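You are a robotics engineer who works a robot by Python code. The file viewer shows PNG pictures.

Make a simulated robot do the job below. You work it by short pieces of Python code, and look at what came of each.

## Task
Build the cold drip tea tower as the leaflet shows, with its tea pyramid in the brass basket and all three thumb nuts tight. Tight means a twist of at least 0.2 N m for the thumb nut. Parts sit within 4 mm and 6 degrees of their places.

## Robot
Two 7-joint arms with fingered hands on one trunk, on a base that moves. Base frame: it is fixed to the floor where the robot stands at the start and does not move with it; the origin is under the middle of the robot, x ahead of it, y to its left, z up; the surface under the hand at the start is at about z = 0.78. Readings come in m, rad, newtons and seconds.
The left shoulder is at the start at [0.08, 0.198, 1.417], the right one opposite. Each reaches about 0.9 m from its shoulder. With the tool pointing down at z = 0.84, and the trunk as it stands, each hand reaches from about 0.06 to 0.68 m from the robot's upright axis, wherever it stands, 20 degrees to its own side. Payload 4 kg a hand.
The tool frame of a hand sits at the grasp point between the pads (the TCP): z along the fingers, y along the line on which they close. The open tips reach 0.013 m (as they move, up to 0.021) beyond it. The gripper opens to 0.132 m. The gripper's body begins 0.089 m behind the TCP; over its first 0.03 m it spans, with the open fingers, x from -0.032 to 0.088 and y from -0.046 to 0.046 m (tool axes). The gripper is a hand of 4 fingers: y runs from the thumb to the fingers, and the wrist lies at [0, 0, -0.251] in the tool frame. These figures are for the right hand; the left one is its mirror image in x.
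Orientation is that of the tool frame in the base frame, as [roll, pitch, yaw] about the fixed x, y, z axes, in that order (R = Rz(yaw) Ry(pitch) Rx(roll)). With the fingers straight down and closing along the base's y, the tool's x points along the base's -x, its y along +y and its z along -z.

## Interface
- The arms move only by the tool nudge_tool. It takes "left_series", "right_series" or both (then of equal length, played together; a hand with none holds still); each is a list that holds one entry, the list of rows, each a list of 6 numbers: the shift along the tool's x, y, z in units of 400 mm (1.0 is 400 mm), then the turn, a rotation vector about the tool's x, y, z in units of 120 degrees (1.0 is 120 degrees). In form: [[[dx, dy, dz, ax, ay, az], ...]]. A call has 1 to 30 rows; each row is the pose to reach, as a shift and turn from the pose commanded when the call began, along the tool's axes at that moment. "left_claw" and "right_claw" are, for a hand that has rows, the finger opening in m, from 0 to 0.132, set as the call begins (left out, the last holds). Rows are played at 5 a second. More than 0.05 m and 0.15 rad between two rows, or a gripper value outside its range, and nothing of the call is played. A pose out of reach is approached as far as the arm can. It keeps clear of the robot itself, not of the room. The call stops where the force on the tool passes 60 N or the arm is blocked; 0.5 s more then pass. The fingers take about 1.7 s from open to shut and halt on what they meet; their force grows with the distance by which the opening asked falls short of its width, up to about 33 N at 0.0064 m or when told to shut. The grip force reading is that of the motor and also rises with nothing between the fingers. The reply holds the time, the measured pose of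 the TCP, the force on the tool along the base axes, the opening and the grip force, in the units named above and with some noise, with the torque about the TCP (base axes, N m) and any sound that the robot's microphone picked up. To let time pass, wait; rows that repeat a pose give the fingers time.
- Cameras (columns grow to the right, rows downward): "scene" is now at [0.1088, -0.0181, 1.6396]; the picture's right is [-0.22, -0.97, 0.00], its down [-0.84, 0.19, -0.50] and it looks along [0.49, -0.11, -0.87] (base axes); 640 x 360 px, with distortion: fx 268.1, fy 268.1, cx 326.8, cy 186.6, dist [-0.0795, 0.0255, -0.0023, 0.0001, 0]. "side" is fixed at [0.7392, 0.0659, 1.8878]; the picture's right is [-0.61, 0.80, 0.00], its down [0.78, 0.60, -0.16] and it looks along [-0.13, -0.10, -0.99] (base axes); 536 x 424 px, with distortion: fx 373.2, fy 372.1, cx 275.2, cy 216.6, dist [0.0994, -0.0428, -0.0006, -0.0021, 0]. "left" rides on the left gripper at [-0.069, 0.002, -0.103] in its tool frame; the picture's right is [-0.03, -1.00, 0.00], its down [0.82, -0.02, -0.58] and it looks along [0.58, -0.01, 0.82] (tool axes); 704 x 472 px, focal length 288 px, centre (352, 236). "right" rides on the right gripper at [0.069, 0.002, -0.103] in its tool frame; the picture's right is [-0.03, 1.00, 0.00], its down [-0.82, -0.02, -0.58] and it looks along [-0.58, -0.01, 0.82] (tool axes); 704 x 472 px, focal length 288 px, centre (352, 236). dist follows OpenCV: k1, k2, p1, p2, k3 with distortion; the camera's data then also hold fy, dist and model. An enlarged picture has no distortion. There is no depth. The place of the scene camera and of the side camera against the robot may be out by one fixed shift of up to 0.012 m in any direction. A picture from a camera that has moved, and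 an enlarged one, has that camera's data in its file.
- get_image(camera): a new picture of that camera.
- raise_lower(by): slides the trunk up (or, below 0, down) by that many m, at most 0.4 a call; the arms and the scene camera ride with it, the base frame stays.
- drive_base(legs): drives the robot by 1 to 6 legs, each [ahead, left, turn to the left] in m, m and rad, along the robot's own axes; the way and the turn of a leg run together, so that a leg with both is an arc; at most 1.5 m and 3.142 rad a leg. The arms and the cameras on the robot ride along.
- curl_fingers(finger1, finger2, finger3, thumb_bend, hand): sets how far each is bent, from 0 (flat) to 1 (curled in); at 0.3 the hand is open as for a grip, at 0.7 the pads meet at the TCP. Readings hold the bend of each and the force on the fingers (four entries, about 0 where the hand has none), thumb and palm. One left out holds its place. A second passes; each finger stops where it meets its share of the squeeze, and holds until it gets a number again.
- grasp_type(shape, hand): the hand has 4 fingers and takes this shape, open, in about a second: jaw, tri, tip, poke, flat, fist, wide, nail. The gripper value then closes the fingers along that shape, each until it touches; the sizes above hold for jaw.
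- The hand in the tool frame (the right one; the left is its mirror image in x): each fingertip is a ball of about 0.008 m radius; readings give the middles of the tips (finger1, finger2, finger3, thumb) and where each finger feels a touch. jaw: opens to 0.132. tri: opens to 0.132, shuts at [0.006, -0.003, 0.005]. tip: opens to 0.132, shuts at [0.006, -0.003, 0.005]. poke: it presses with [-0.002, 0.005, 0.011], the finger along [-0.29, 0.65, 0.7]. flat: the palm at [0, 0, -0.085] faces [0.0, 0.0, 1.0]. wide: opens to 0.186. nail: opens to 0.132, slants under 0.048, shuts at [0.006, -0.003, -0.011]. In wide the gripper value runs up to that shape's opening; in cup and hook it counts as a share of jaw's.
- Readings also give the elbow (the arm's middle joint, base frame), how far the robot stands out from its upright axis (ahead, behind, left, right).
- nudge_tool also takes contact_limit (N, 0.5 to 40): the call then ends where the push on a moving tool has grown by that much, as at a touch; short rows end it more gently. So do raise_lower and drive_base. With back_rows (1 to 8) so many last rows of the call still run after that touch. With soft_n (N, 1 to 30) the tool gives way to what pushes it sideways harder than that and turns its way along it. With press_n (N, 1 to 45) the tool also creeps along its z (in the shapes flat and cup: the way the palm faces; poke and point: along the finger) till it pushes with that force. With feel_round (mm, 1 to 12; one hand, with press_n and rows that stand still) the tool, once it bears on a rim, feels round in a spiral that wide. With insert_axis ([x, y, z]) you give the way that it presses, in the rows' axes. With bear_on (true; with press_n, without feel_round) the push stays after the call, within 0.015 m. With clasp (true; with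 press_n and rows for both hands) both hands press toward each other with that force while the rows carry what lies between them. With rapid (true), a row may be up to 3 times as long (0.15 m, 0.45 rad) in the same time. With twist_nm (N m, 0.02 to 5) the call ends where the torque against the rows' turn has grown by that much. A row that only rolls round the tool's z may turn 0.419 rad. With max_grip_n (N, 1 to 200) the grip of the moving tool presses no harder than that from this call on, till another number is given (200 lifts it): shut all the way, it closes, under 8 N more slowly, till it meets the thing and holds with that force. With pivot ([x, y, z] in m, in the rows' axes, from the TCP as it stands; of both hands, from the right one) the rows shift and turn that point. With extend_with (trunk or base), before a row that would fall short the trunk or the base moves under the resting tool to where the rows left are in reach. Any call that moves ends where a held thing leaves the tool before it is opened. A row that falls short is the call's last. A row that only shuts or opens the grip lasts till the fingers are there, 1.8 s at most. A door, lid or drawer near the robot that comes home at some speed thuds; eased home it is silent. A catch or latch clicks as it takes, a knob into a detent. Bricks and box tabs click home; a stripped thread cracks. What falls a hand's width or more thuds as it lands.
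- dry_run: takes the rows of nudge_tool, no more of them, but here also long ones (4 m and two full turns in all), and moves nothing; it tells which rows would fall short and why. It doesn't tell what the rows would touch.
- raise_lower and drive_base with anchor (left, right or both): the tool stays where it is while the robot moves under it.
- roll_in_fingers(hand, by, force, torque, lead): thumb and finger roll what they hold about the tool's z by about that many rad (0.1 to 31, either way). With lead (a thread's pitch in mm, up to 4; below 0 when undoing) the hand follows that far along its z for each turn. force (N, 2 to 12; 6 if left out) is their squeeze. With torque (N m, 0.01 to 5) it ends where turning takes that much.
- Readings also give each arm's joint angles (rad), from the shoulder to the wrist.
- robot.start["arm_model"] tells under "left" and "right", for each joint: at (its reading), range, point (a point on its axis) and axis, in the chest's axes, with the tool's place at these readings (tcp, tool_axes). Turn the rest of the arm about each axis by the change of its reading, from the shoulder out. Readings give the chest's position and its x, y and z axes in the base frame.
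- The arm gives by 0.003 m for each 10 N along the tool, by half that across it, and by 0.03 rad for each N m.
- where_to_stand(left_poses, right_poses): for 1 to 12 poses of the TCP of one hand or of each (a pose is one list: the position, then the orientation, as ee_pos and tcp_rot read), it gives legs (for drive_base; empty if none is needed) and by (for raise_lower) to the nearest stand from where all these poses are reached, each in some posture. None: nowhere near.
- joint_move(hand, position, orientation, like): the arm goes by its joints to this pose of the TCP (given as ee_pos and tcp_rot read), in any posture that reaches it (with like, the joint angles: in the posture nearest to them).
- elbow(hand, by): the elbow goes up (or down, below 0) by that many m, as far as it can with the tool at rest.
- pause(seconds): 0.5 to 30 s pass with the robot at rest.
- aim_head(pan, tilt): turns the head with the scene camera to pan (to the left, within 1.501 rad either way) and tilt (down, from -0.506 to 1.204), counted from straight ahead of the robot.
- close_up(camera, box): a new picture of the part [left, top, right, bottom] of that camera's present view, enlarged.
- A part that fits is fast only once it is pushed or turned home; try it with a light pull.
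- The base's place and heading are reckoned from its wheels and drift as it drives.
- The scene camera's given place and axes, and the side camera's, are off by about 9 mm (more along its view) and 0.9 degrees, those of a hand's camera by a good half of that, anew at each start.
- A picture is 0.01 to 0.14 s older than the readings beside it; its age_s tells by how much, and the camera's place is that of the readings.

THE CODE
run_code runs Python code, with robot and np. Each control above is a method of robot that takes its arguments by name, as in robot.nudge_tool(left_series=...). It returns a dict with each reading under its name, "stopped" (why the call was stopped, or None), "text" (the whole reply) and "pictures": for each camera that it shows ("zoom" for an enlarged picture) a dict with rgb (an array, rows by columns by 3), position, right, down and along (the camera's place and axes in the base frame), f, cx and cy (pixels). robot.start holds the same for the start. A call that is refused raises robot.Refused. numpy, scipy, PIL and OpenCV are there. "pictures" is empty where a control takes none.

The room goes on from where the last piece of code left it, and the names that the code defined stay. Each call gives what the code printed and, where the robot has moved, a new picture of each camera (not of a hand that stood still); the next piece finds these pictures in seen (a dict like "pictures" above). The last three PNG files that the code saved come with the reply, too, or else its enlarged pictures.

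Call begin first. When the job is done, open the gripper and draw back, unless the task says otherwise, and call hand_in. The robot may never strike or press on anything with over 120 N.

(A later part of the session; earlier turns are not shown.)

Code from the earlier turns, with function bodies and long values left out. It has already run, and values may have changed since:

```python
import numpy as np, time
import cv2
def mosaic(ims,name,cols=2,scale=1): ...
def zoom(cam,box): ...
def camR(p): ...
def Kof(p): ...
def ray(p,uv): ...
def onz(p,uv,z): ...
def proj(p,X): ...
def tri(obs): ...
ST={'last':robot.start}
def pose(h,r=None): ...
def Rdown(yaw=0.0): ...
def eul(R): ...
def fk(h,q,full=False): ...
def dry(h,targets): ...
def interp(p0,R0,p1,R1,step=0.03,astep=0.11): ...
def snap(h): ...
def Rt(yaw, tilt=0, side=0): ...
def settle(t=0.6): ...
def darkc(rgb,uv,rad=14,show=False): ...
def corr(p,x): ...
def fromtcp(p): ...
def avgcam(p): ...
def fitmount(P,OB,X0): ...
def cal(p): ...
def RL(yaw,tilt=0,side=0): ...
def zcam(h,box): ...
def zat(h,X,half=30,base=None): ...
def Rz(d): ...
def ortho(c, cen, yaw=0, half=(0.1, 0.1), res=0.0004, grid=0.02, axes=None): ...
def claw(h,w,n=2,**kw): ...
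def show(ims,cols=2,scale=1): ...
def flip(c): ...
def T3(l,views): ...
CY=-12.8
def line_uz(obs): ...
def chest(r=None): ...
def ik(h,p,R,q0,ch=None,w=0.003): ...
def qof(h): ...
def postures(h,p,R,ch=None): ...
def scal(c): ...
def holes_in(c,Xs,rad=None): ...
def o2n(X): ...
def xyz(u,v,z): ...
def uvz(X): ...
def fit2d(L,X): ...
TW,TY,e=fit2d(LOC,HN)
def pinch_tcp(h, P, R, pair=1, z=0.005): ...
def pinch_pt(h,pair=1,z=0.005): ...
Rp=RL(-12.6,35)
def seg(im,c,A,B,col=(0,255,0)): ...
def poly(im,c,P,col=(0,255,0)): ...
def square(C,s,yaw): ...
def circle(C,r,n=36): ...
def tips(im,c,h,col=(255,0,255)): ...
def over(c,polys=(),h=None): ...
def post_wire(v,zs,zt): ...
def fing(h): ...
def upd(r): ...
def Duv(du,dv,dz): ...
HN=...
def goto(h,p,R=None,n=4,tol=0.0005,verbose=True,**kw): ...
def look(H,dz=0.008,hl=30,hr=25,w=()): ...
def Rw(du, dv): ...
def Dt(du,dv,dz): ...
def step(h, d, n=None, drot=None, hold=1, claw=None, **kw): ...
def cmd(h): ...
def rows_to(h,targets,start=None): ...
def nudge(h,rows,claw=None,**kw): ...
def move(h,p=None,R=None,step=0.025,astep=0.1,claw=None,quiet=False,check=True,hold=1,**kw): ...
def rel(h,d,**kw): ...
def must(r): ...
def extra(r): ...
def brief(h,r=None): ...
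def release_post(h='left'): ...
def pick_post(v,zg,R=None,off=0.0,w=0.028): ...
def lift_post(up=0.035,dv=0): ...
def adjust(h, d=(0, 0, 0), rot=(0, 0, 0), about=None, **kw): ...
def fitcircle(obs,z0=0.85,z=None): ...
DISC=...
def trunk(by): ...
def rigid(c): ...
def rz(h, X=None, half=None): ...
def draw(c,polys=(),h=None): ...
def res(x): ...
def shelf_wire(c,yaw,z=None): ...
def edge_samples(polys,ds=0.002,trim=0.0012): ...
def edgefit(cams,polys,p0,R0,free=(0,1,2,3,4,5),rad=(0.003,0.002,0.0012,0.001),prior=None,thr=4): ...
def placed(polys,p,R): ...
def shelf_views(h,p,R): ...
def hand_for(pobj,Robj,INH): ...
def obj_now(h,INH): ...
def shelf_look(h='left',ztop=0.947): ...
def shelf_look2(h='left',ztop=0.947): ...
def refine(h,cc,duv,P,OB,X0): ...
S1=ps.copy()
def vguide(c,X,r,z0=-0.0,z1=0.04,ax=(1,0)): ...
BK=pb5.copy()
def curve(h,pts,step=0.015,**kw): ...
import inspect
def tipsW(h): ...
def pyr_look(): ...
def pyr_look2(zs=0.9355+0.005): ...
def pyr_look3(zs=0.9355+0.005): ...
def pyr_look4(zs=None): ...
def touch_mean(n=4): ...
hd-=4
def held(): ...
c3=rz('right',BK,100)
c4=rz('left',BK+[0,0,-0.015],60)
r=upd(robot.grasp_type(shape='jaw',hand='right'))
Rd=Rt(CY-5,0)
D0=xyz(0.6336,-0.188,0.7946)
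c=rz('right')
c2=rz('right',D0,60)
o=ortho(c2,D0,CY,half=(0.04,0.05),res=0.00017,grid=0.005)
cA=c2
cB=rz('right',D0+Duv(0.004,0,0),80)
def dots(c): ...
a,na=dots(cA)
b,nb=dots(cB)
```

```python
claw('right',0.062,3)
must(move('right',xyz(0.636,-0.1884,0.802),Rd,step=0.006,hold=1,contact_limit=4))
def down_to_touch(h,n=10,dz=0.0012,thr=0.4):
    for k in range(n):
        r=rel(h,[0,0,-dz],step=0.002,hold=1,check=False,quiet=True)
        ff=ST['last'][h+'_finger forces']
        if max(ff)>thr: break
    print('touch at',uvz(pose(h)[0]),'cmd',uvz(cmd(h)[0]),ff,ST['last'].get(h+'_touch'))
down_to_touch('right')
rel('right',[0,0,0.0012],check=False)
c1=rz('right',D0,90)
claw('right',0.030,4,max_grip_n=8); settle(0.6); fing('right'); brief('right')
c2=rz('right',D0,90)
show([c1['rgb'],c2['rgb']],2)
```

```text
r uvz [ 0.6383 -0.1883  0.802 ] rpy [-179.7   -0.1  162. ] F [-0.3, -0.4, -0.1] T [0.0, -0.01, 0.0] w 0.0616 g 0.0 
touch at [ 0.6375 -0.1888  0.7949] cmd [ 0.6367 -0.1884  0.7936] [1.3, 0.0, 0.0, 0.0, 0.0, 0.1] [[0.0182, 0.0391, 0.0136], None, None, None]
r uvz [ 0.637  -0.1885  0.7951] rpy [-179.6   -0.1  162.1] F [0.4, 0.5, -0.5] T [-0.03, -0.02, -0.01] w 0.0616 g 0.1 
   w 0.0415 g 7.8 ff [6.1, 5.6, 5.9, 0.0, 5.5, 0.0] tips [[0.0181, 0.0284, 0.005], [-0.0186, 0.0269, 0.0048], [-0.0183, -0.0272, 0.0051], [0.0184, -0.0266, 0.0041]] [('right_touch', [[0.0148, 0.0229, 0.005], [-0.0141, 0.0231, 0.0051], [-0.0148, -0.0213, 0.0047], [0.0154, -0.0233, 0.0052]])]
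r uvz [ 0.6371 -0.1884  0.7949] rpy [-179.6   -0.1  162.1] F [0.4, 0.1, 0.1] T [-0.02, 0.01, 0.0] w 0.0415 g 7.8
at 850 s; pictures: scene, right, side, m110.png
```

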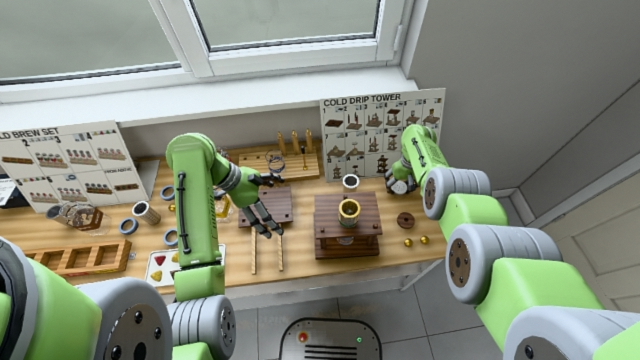

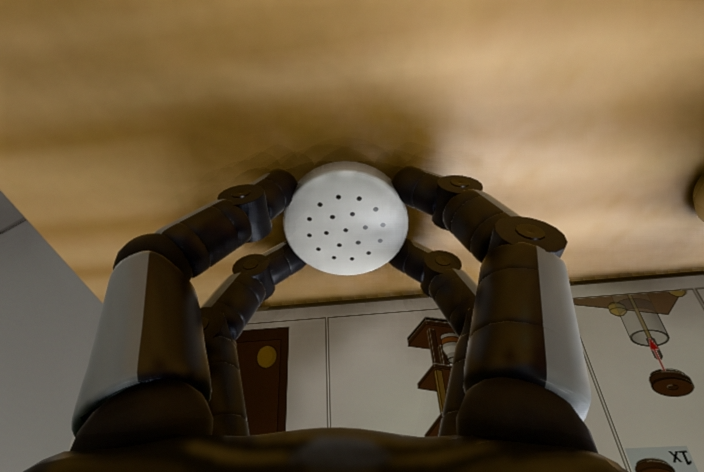

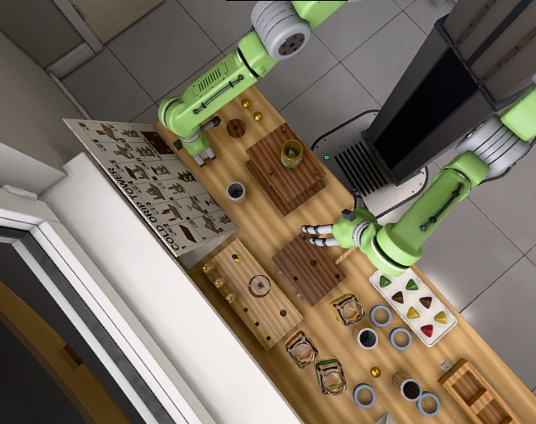

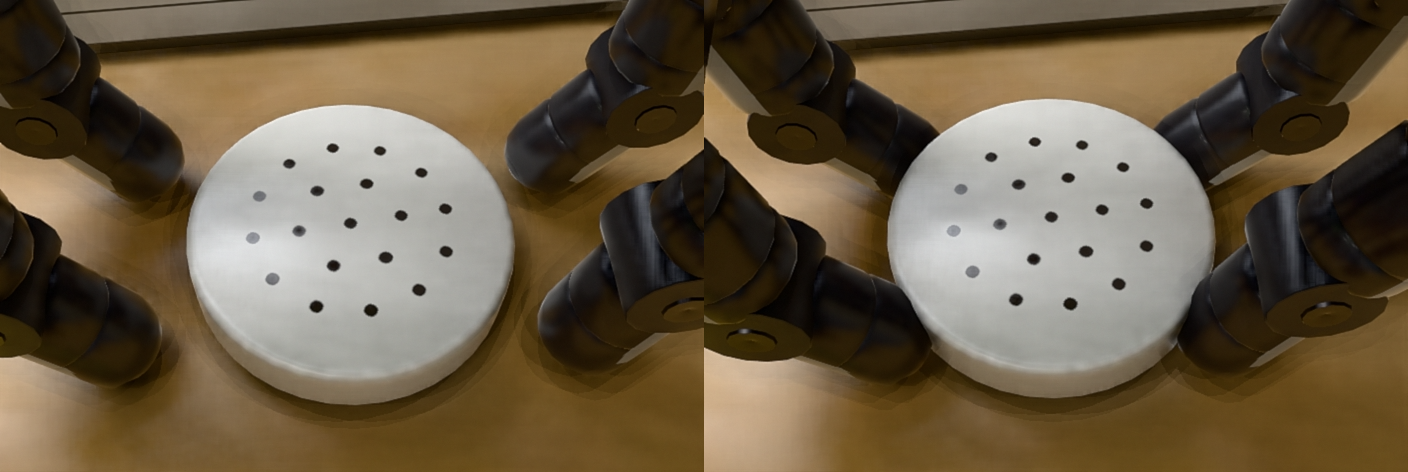

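```python
p0,R0=cmd('right')
must(rel('right',[0,0,0.012],step=0.004,hold=0,check=False)); fing('right')
Bc=BK+Rz(hd)@np.array([-0.0012,0,0])
must(curve('right',[(xyz(0.61,-0.188,0.90),Rd),(xyz(0.56,-0.16,1.04),Rd),(np.r_[Bc[:2],1.045],Rd),(np.r_[Bc[:2],1.027],Rd)],step=0.018))
fing('right')
c=rz('right',BK,100); c2=rz('left',BK+[0,0,0.008],40)
show([c['rgb'],c2['rgb']],2)
```

```text
r uvz [ 0.6372 -0.1893  0.8072] rpy [-179.6   -0.1  162.1] F [-0.5, 0.7, -0.7] T [0.03, -0.02, 0.0] w 0.0415 g 8.1 
   w 0.0415 g 8.1 ff [6.2, 5.5, 5.9, 0.0, 5.5, 0.0] tips [[0.0181, 0.0284, 0.005], [-0.0186, 0.0269, 0.0048], [-0.0183, -0.0272, 0.0051], [0.0184, -0.0266, 0.0041]] [('right_touch', [[0.0148, 0.0237, 0.0051], [-0.0148, 0.0231, 0.0044], [-0.0148, -0.0217, 0.0041], [0.0148, -0.0232, 0.0046]])]
r uvz [0.4743 0.034  1.0269] rpy [180.    0.1 162.1] F [0.2, 0.4, -0.4] T [-0.05, 0.01, -0.02] w 0.0408 g 7.9 
   w 0.0408 g 7.9 ff [6.9, 5.9, 6.1, 0.0, 6.2, 0.1] tips [[0.0176, 0.0268, 0.0059], [-0.0186, 0.0269, 0.0048], [-0.0183, -0.0272, 0.0051], [0.0196, -0.0274, 0.0039]] [('right_touch', [[0.0145, 0.0228, 0.0056], [-0.0149, 0.0221, 0.0051], [-0.0153, -0.0215, 0.0044], [0.0151, -0.0232, 0.0049]])]
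at 858 s; pictures: scene, right, side, m111.png
```

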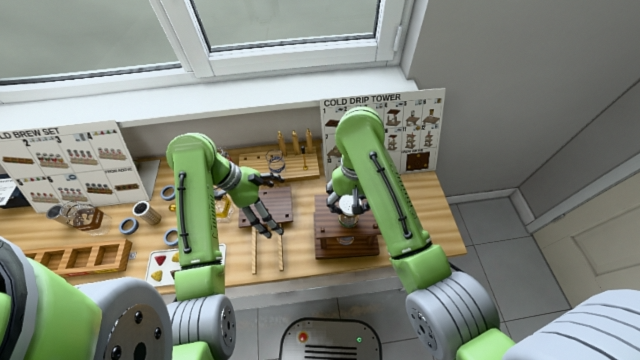

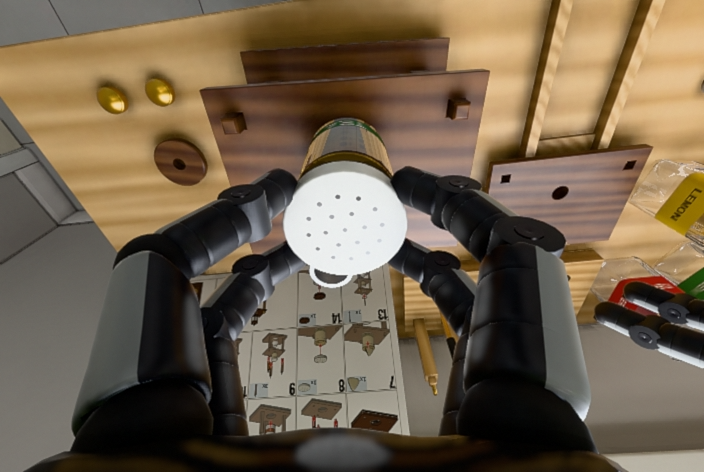

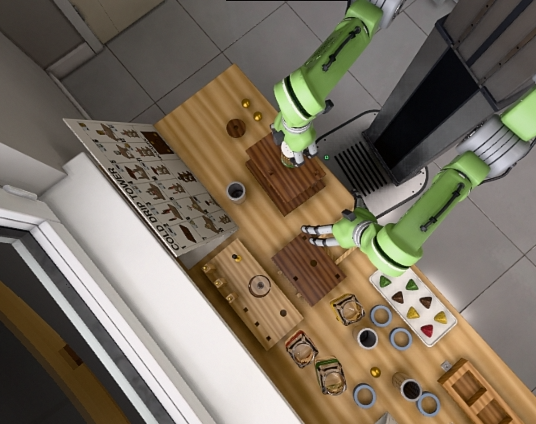

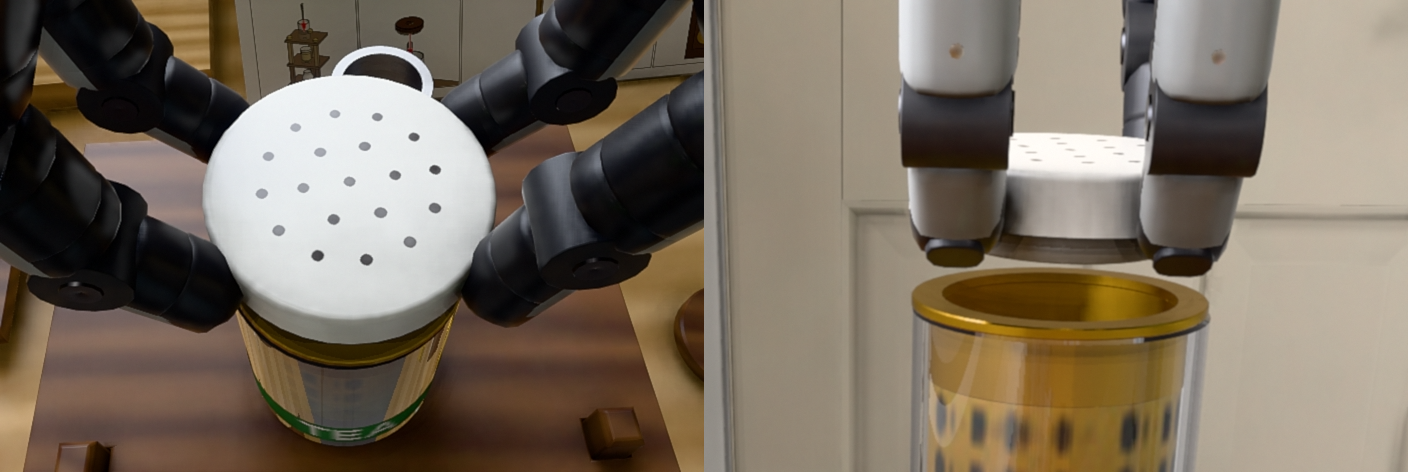

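```python
cl=rz('left',BK+[0,0,0.012],24)
show([cv2.resize(cl['rgb'],None,fx=2,fy=2,interpolation=cv2.INTER_CUBIC)],1)
```

```text
at 858 s; pictures: m112.png
```

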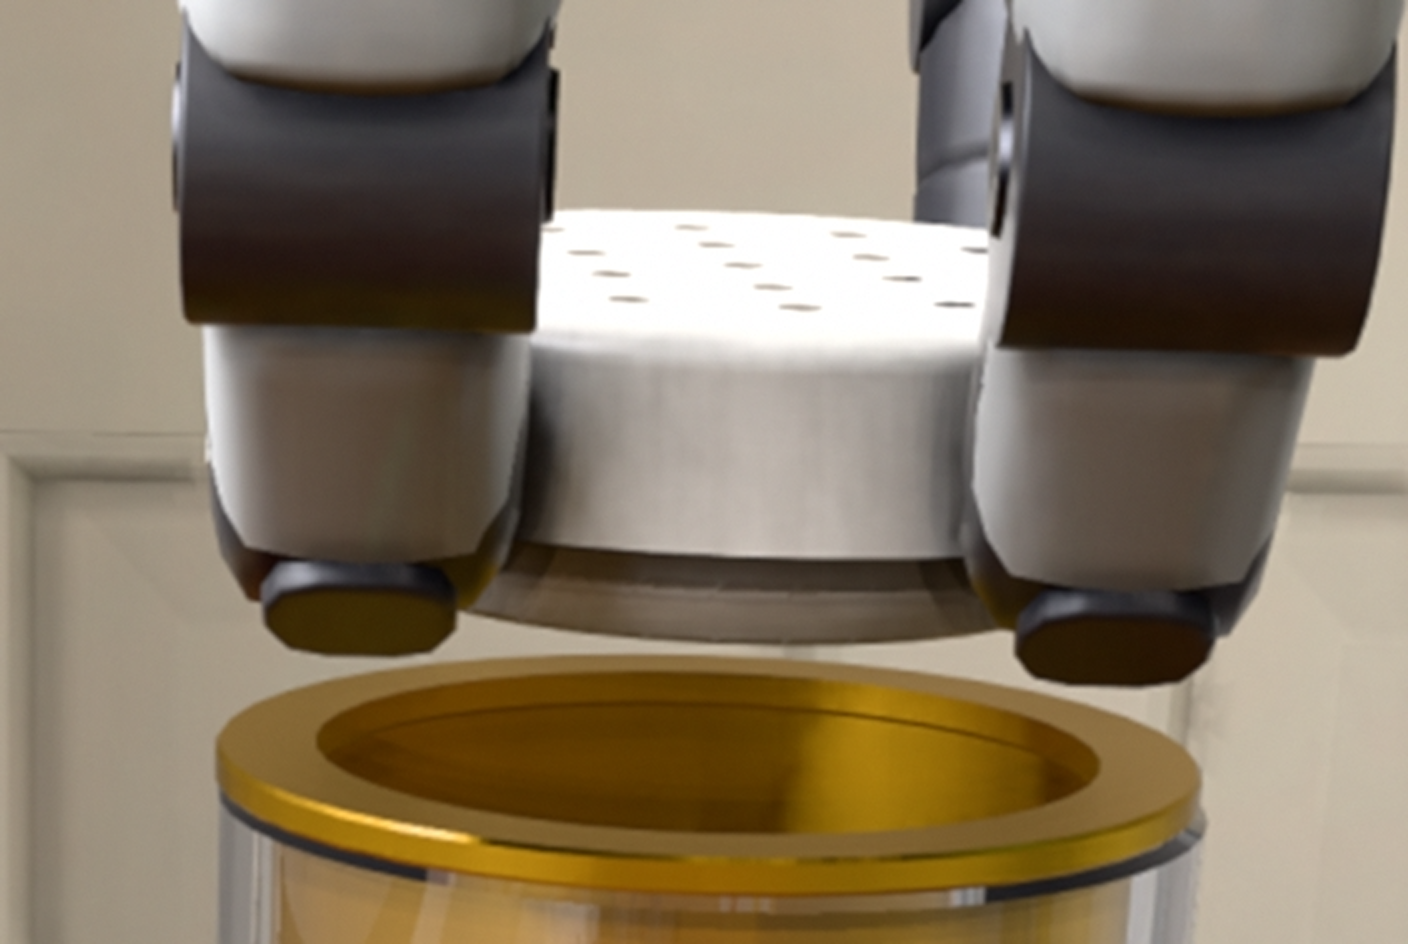

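```python
rel('right',Duv(0.0011,0,-0.004),step=0.002,hold=2,check=False)
cl=rz('left',BK+[0,0,0.010],26); cr=rz('right',BK+[0,0,0.0],90)
pL,_=edgefit([cl],[circle([0,0,0],0.021)],BK,np.eye(3),free=(0,1,2),rad=(0.003,0.002,0.001),prior=[5,5,5,0,0,0])
print(uvz(pL))
im1=draw(cl,[circle(pL,0.021)]); seg(im1,cl,pL,pL+[0,0,0.03])
d,n=dots(cr); zt=cmd('right')[0][2]+0.003; Dc=onz(cr,d,zt); print(n,uvz(Dc),uvz(cmd('right')[0]))
im2=draw(cr,[circle(np.r_[Dc[:2],1.004],0.0265),circle(np.r_[Dc[:2],0.9355],0.0265),circle(Dc,0.0265)])
show([cv2.resize(im1,None,fx=1.5,fy=1.5,interpolation=cv2.INTER_CUBIC),cv2.resize(im2,None,fx=1.5,fy=1.5,interpolation=cv2.INTER_CUBIC)],1)
```

```text
r uvz [0.4752 0.0338 1.0226] rpy [180.    0.1 162.1] F [0.3, -0.6, 0.3] T [0.01, 0.01, 0.0] w 0.0409 g 8.3 
fit n 38 med mm 0.29 shift(tower) mm [ 3.99 60.77 10.94] rot deg [0. 0. 0.]
[0.4823 0.0941 1.0162]
19 [0.4734 0.0348 1.0259] [0.475  0.034  1.0229]
at 860 s; pictures: scene, right, side, m113.png
```

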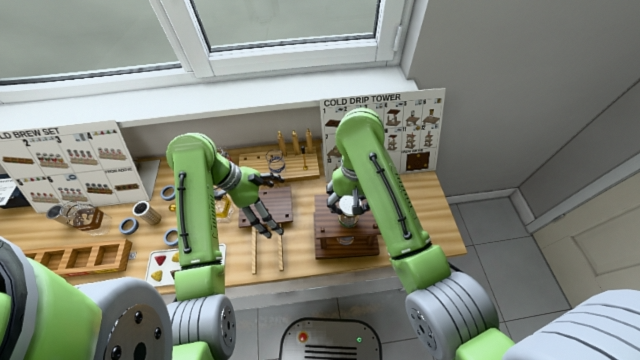

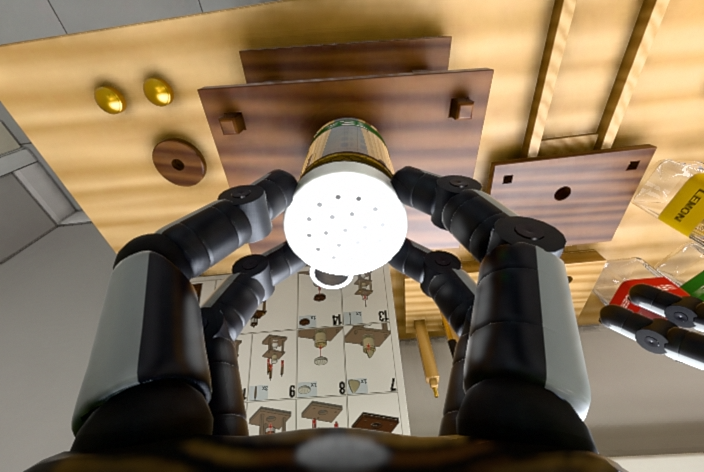

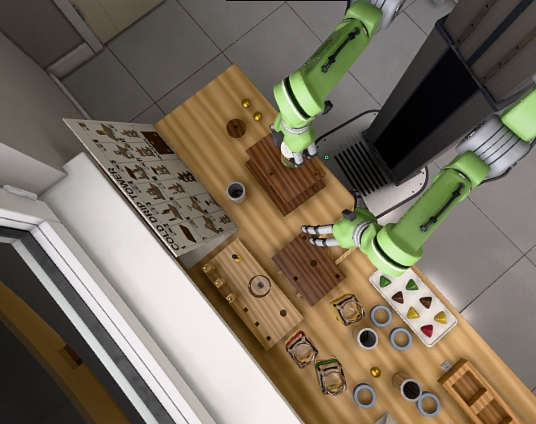

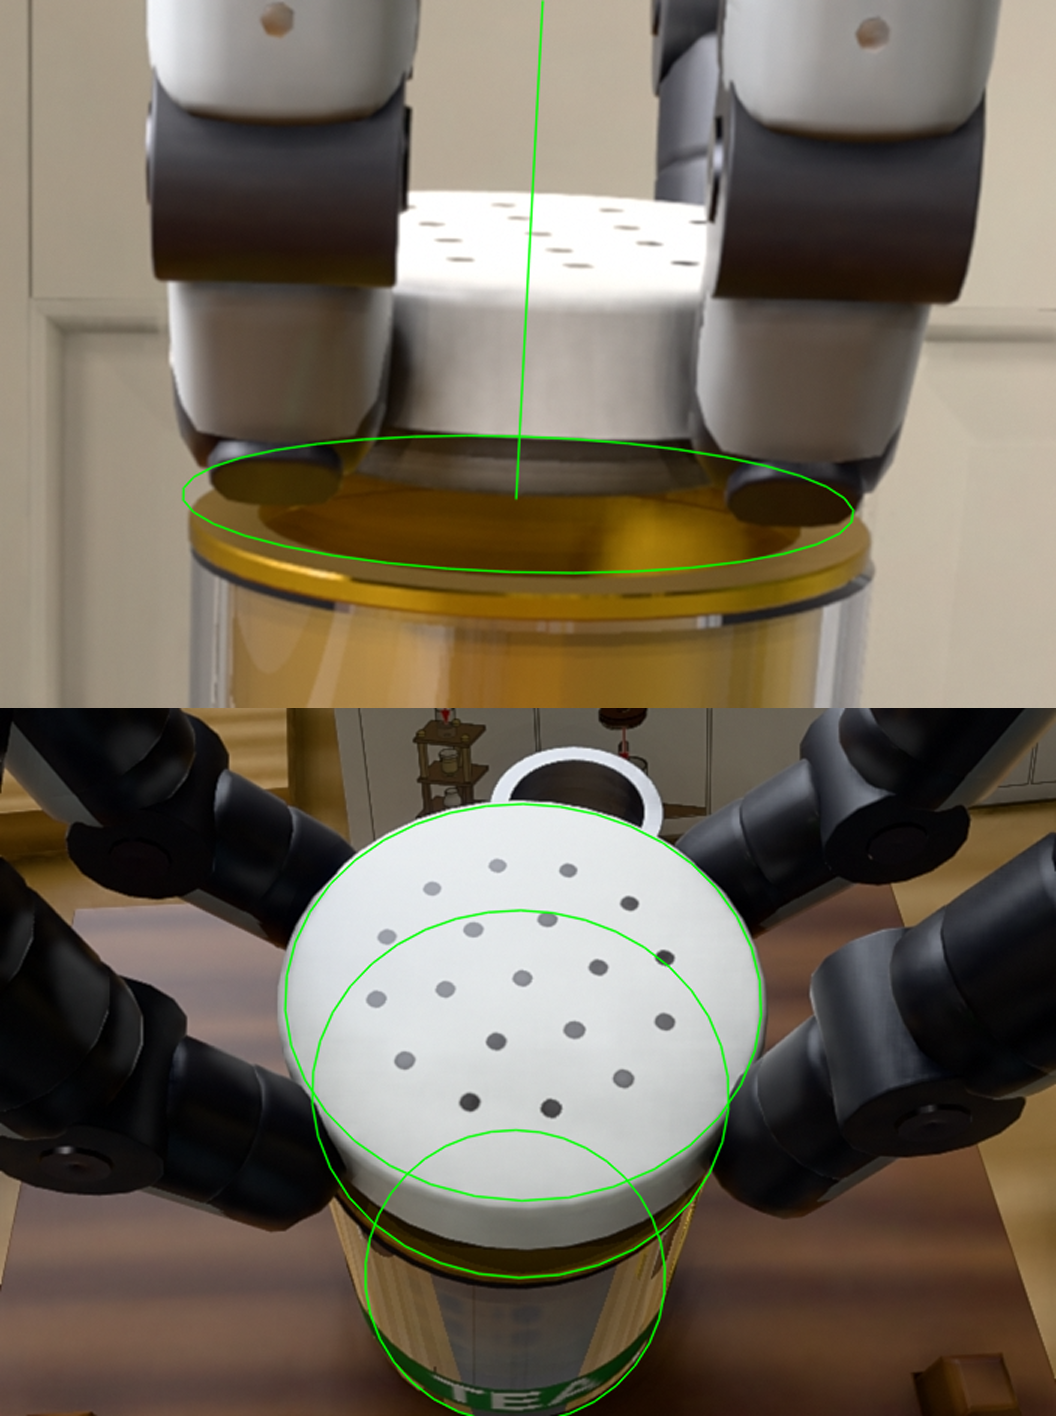

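```python
rel('right',Duv(-0.0005,0,0),hold=1,check=False)
r=rel('right',[0,0,-0.014],step=0.0012,hold=1,check=False,contact_limit=3.5); fing('right')
cl=rz('left',BK+[0,0,0.006],26); cr=rz('right',BK+[0,0,0.0],90)
show([cl['rgb'],cr['rgb']],2)
```

```text
r uvz [0.4753 0.0339 1.0226] rpy [180.    0.1 162.1] F [-0.3, -0.3, -1.4] T [0.01, -0.01, 0.02] w 0.0409 g 7.5 
r uvz [0.4742 0.0335 1.012 ] rpy [180.    0.1 162.1] F [-0.4, 0.8, 1.1] T [-0.04, 0.01, -0.01] w 0.0409 g 7.2 STOP stopped in row 13 (right hand): the force on the tool changed by as much as
   w 0.0409 g 7.2 ff [6.6, 6.9, 6.4, 0.1, 8.0, 0.0] tips [[0.0176, 0.0268, 0.0059], [-0.0175, 0.0277, 0.0038], [-0.0183, -0.0272, 0.0051], [0.0177, -0.0272, 0.0053]] [('right_touch', [[0.015, 0.0232, 0.0046], [-0.0159, 0.0214, 0.0055], [-0.0151, -0.0227, 0.0051], [0.0158, -0.0232, 0.0052]])]
at 864 s; pictures: scene, right, side, m114.png
```

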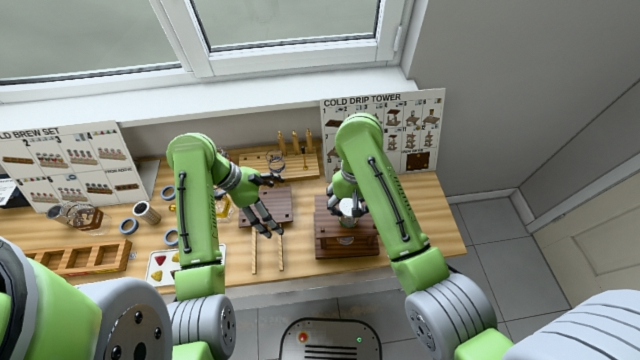

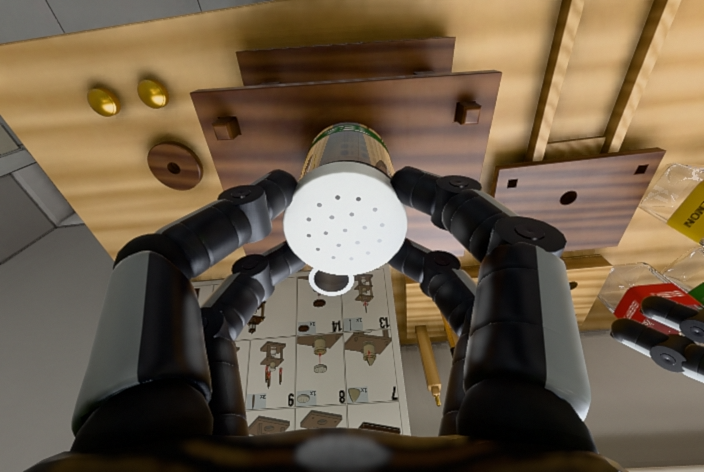

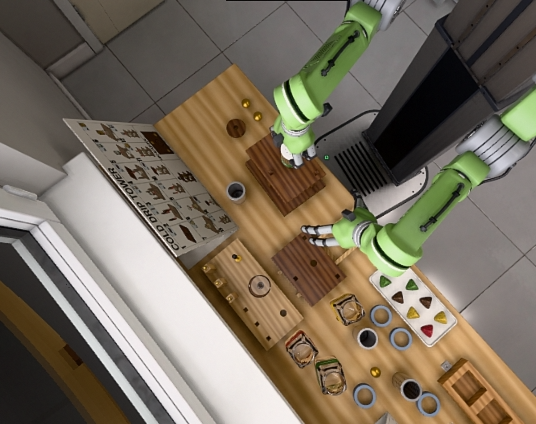

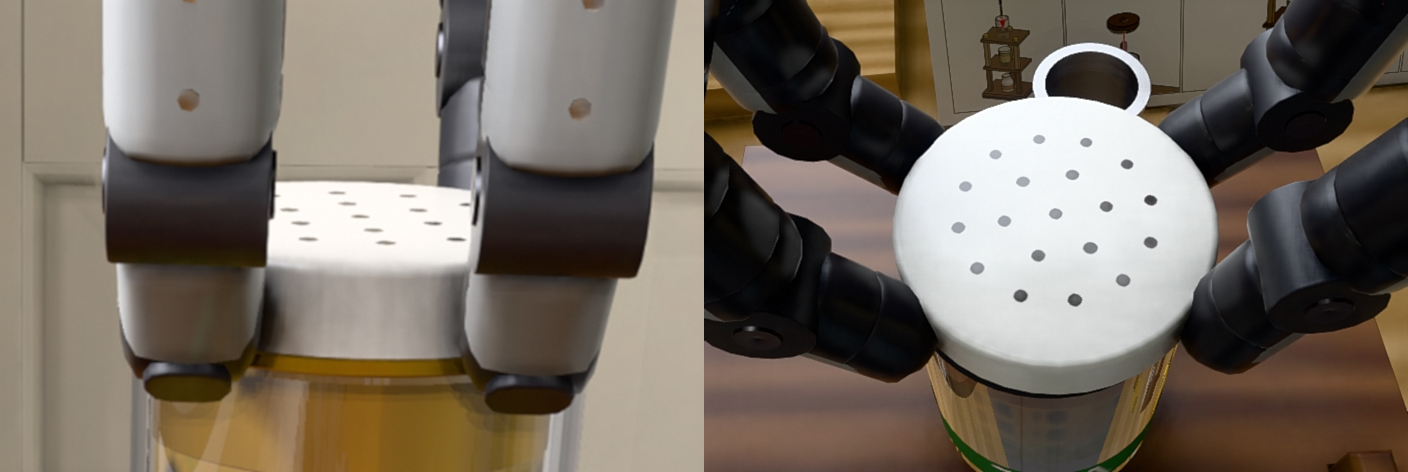

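```python
claw('right',0.07,4)
must(rel('right',[0,0,0.035],step=0.008))
cl=rz('left',BK+[0,0,-0.02],60)
show([cl['rgb']],1)
print(ST['last']['chest position'],ST['last']['left_joint angles'],ST['last']['right_joint angles'])
print([uvz(h) for h in HN],uvz(S1),uvz(TW))
```

```text
r uvz [0.4748 0.0318 1.0461] rpy [179.9   0.2 162.1] F [-0.2, -0.2, -0.6] T [0.01, 0.0, 0.0] w 0.0683 g 0.0 
[0.0924, 0.1226, 1.3972] [0.241, -0.661, 1.412, 1.127, 1.454, -2.447, -2.161] [-0.44, -0.532, 1.682, 0.81, 1.028, -2.553, -0.18]
[array([ 0.4412, -0.0356,  0.8065]), array([0.4497, 0.1082, 0.8065]), array([0.5413, 0.0306, 0.8065])] [0.4717 0.0343 0.935 ] [0.4734 0.0346 0.8065]
at 867 s; pictures: scene, right, side, m115.png
```

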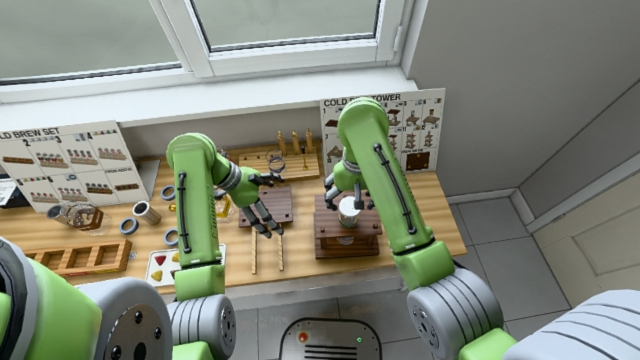

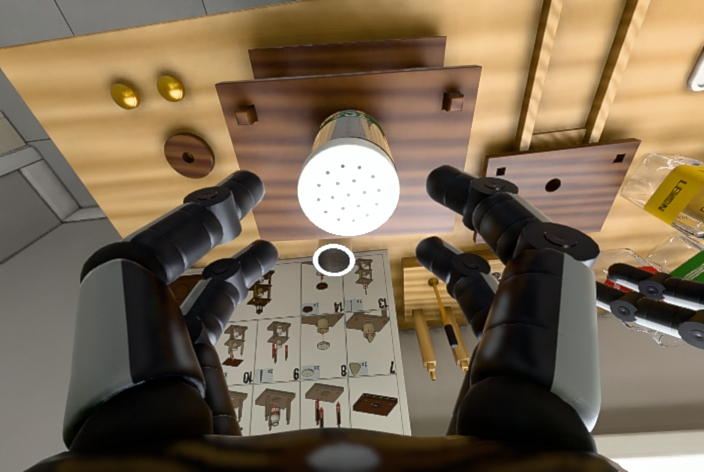

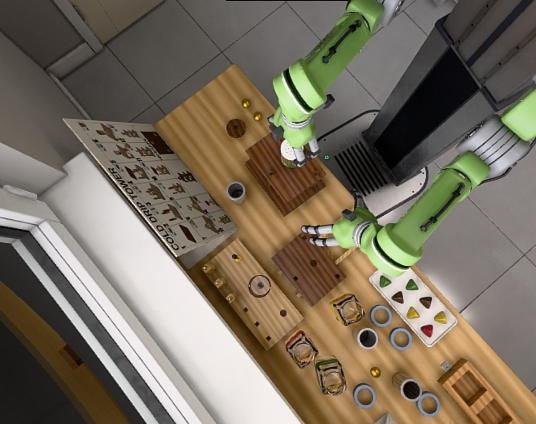

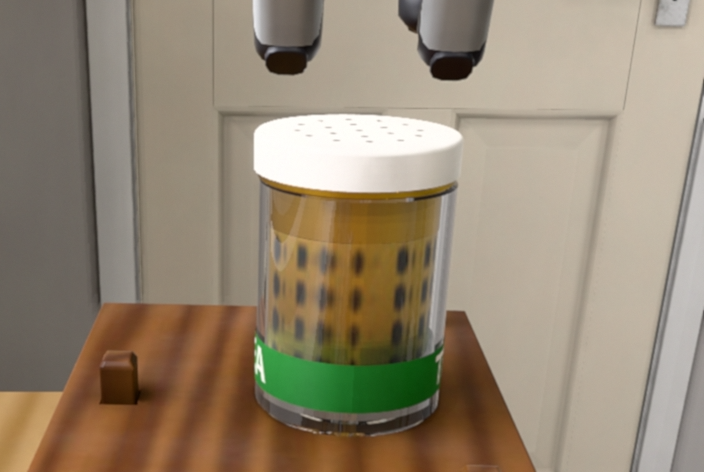

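```python
z1=flip(dict(zoom('right',[230,330,420,457]))|{'hand':'right'}) if False else None
q=zoom('right',[215,310,425,451]); im1=q['rgb'][::-1,::-1].copy()
Ro=Rt(72,25)
must(curve('right',[(xyz(0.48,-0.08,1.06),Rt(CY+20,5)),(xyz(0.50,-0.17,1.03),Ro),(xyz(0.50,-0.17,0.97),Ro)],step=0.02))
claw('right',0.132,2)
print(dry('left',[(xyz(0.56,0.25,1.03),RL(-60,30)),(pinch_tcp('left',xyz(0.68,0.235,1.03),Rp),Rp),(pinch_tcp('left',xyz(0.8305,0.215,0.90),Rp),Rp)]))
must(curve('left',[(xyz(0.56,0.25,1.03),RL(-60,30)),(pinch_tcp('left',xyz(0.68,0.20,1.02),Rp),Rp)],step=0.02))
a=rz('left'); b=rz('left',xyz(0.81,0.17,0.87),80)
show([im1,a['rgb'],b['rgb']],2)
```

```text
r uvz [ 0.4997 -0.1685  0.9706] rpy [ 179.7   25.  -108.1] F [0.6, -0.1, 0.5] T [0.0, 0.0, 0.0] w 0.0683 g 0.2 
every row is in reach
l uvz [0.6928 0.2017 1.0355] rpy [-179.6  -35.   -12.8] F [-0.8, 1.1, 0.2] T [0.02, 0.0, 0.01] w 0.1322 g 0.1
at 880 s; pictures: scene, right, left, side, m116.png
```

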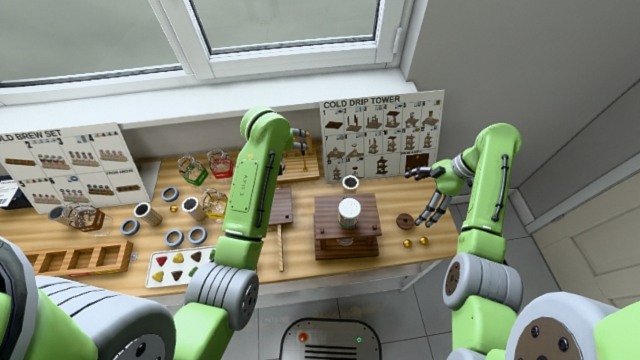

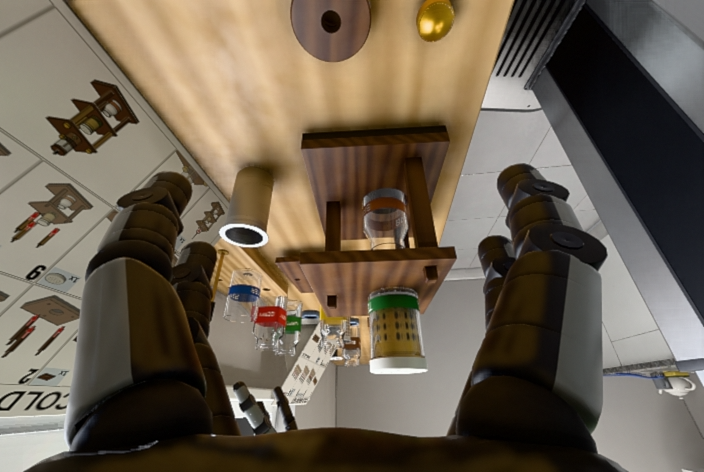

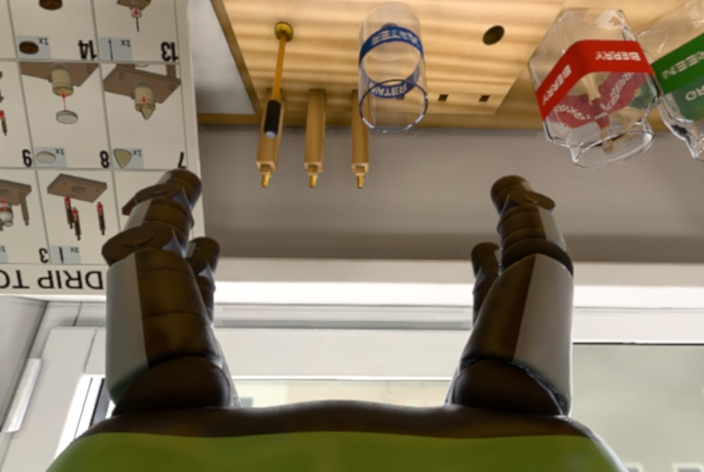

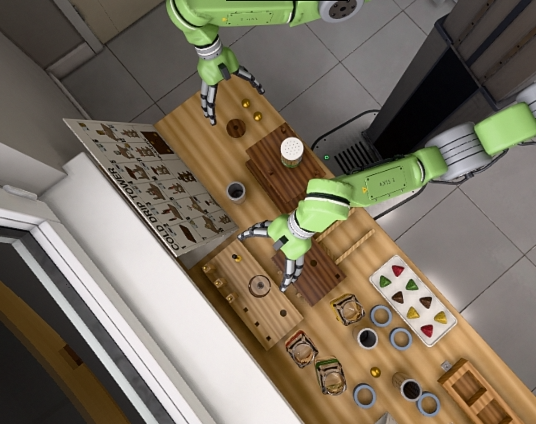

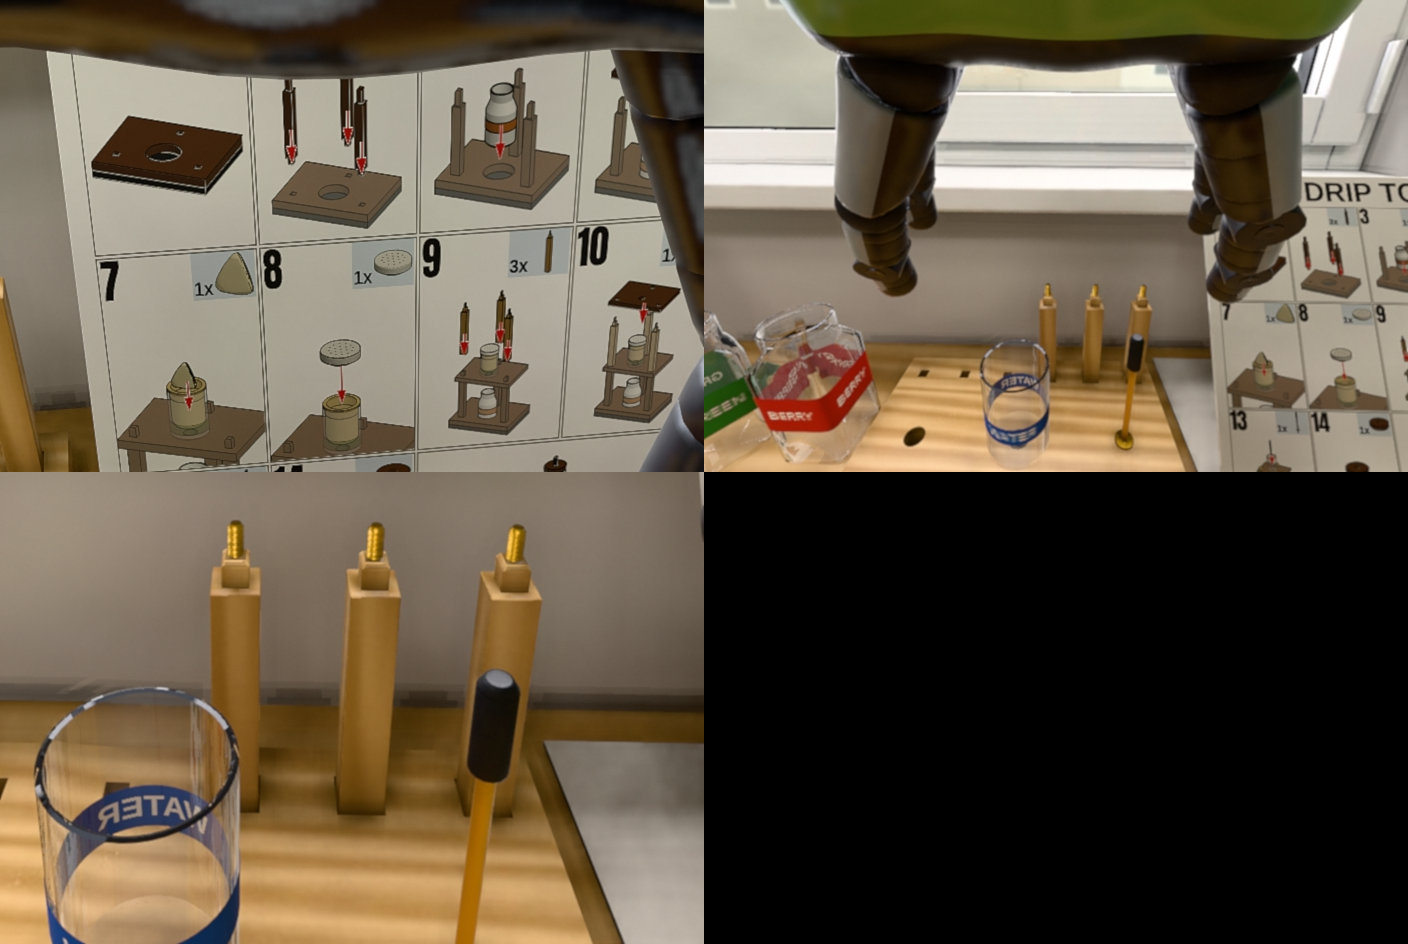

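```python
bA=b
G=xyz(0.8305,0.215,0.900)
move('left',pinch_tcp('left',xyz(0.70,0.215,1.02),Rp),Rp,claw=0.028,quiet=True)
must(move('left',pinch_tcp('left',G-Rp[:,2]*0.06,Rp),Rp,step=0.012,hold=2))
bB=rz('left',xyz(0.8305,0.18,0.905),90)
sq=[square([0,0,0],0.018,CY)]
PP={}
for v in (0.215,0.165,0.115):
    cams=[bA,bB] if v>0.14 else [bA]
    PP[v]=xyz(0.8305,v,0.908)
im=[draw(c,[square(PP[v],0.018,CY) for v in PP]) for c in (bA,bB)]
show([cv2.resize(i,None,fx=1.6,fy=1.6,interpolation=cv2.INTER_CUBIC) for i in im],1)
```

```text
l uvz [0.8082 0.2153 0.963 ] rpy [179.8 -34.8 -12.5] F [0.4, 1.0, 0.3] T [-0.02, -0.02, 0.02] w 0.0269 g 0.1
at 884 s; pictures: scene, left, side, m117.png
```

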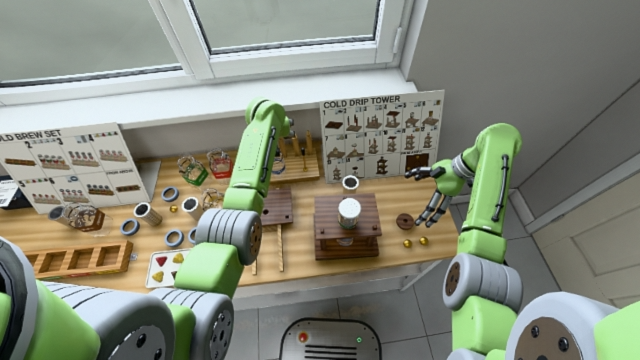

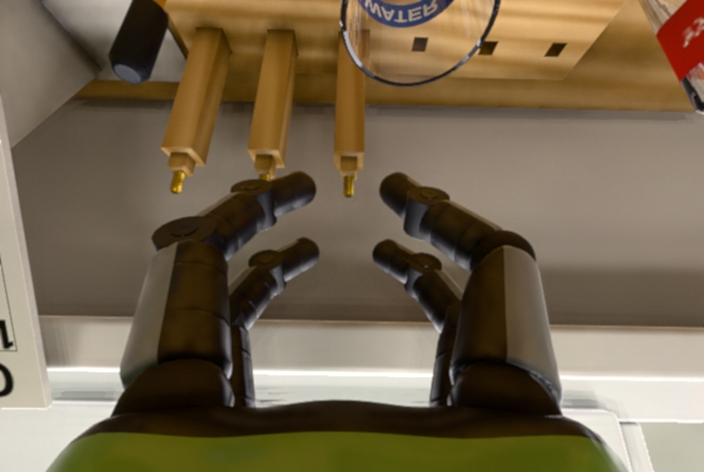

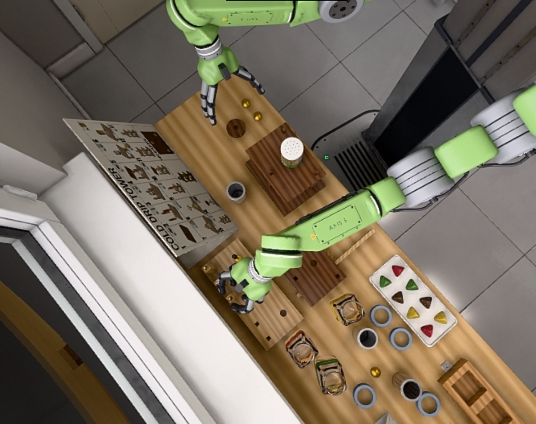

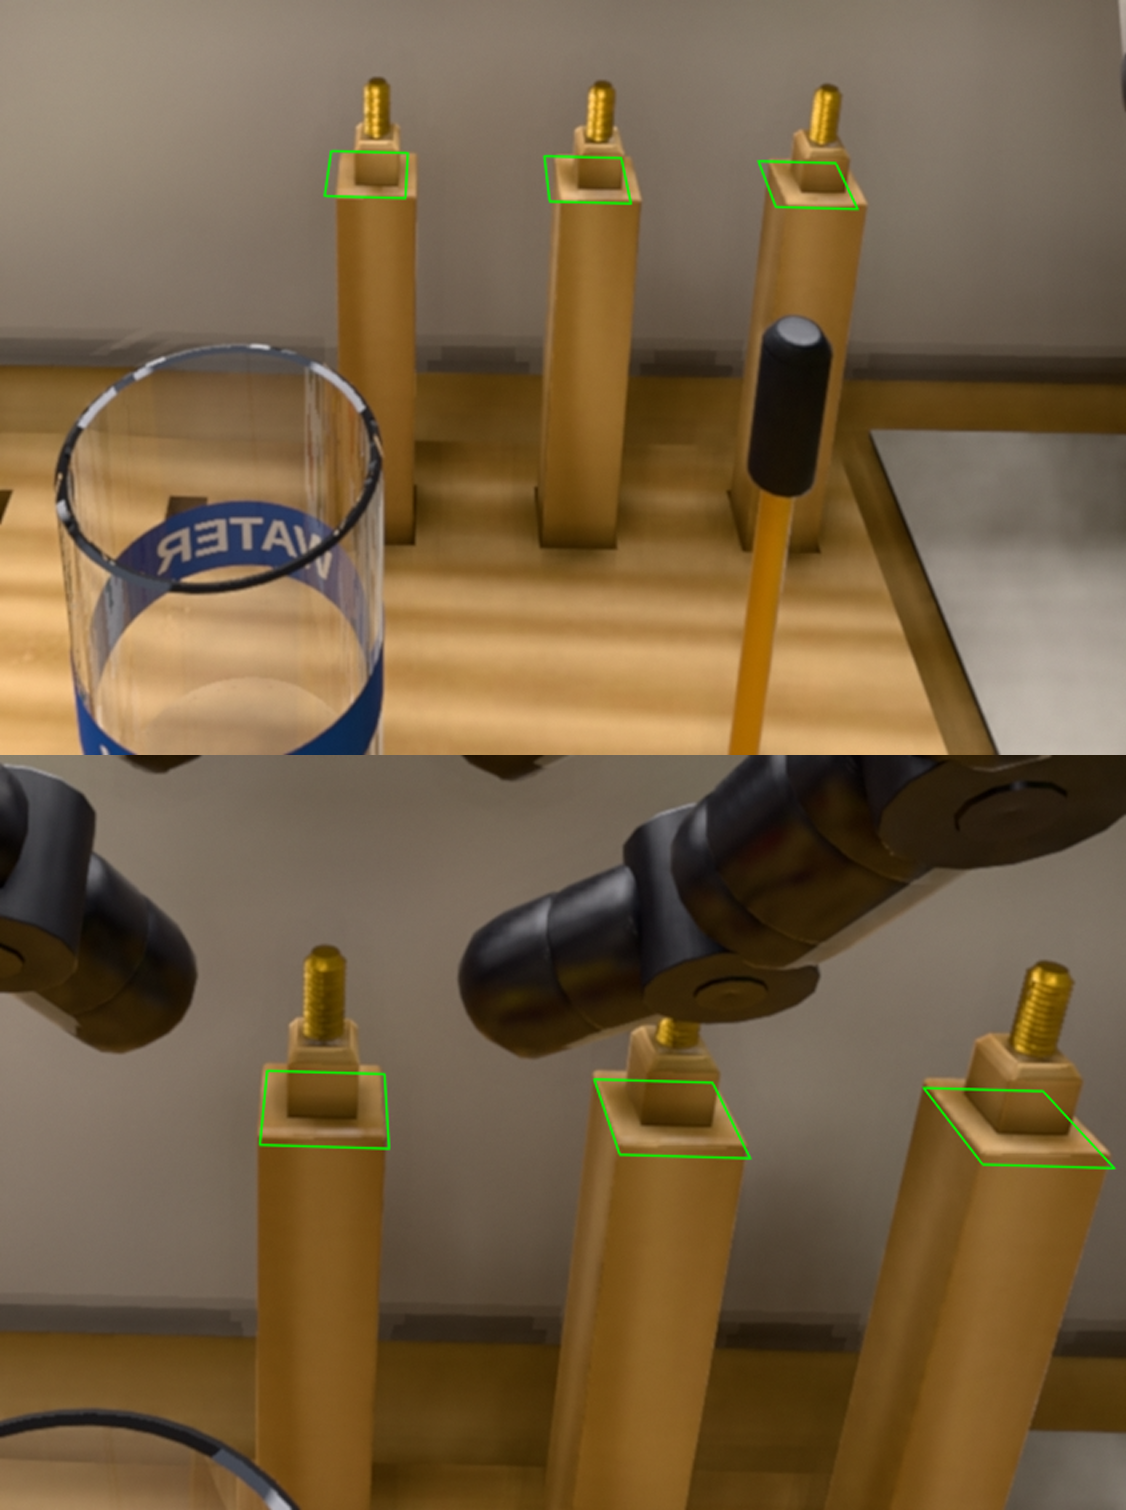

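```python
G=xyz(0.8312,0.215,0.900)
must(move('left',pinch_tcp('left',G,Rp),Rp,step=0.008,contact_limit=4,hold=2)); print('pinch at',uvz(pinch_pt('left')))
a=rz('left',G,90)
claw('left',0.008,4,max_grip_n=20); fing('left'); brief('left')
b=rz('left',G,90)
show([a['rgb'],b['rgb']],2)
```

```text
l uvz [0.8434 0.2146 0.9132] rpy [179.8 -34.8 -12.5] F [-0.1, 0.1, -0.9] T [-0.01, 0.01, -0.02] w 0.0269 g 0.0 
pinch at [0.8315 0.2146 0.8988]
   w 0.013 g 20.4 ff [19.2, 0.1, 0.1, 0.0, 19.4, 0.0] tips [[-0.0184, 0.0144, 0.0042], [0.0179, 0.0051, 0.0007], [0.0178, -0.0052, 0.0007], [-0.0194, -0.015, 0.0053]] [('left_touch', [[-0.0181, 0.0086, 0.0039], None, None, [-0.0188, -0.0092, 0.0046]])]
l uvz [0.8434 0.2147 0.9131] rpy [179.8 -34.8 -12.5] F [-0.3, 0.9, -1.2] T [0.0, -0.01, 0.0] w 0.013 g 20.4
at 889 s; pictures: scene, left, side, m118.png
```

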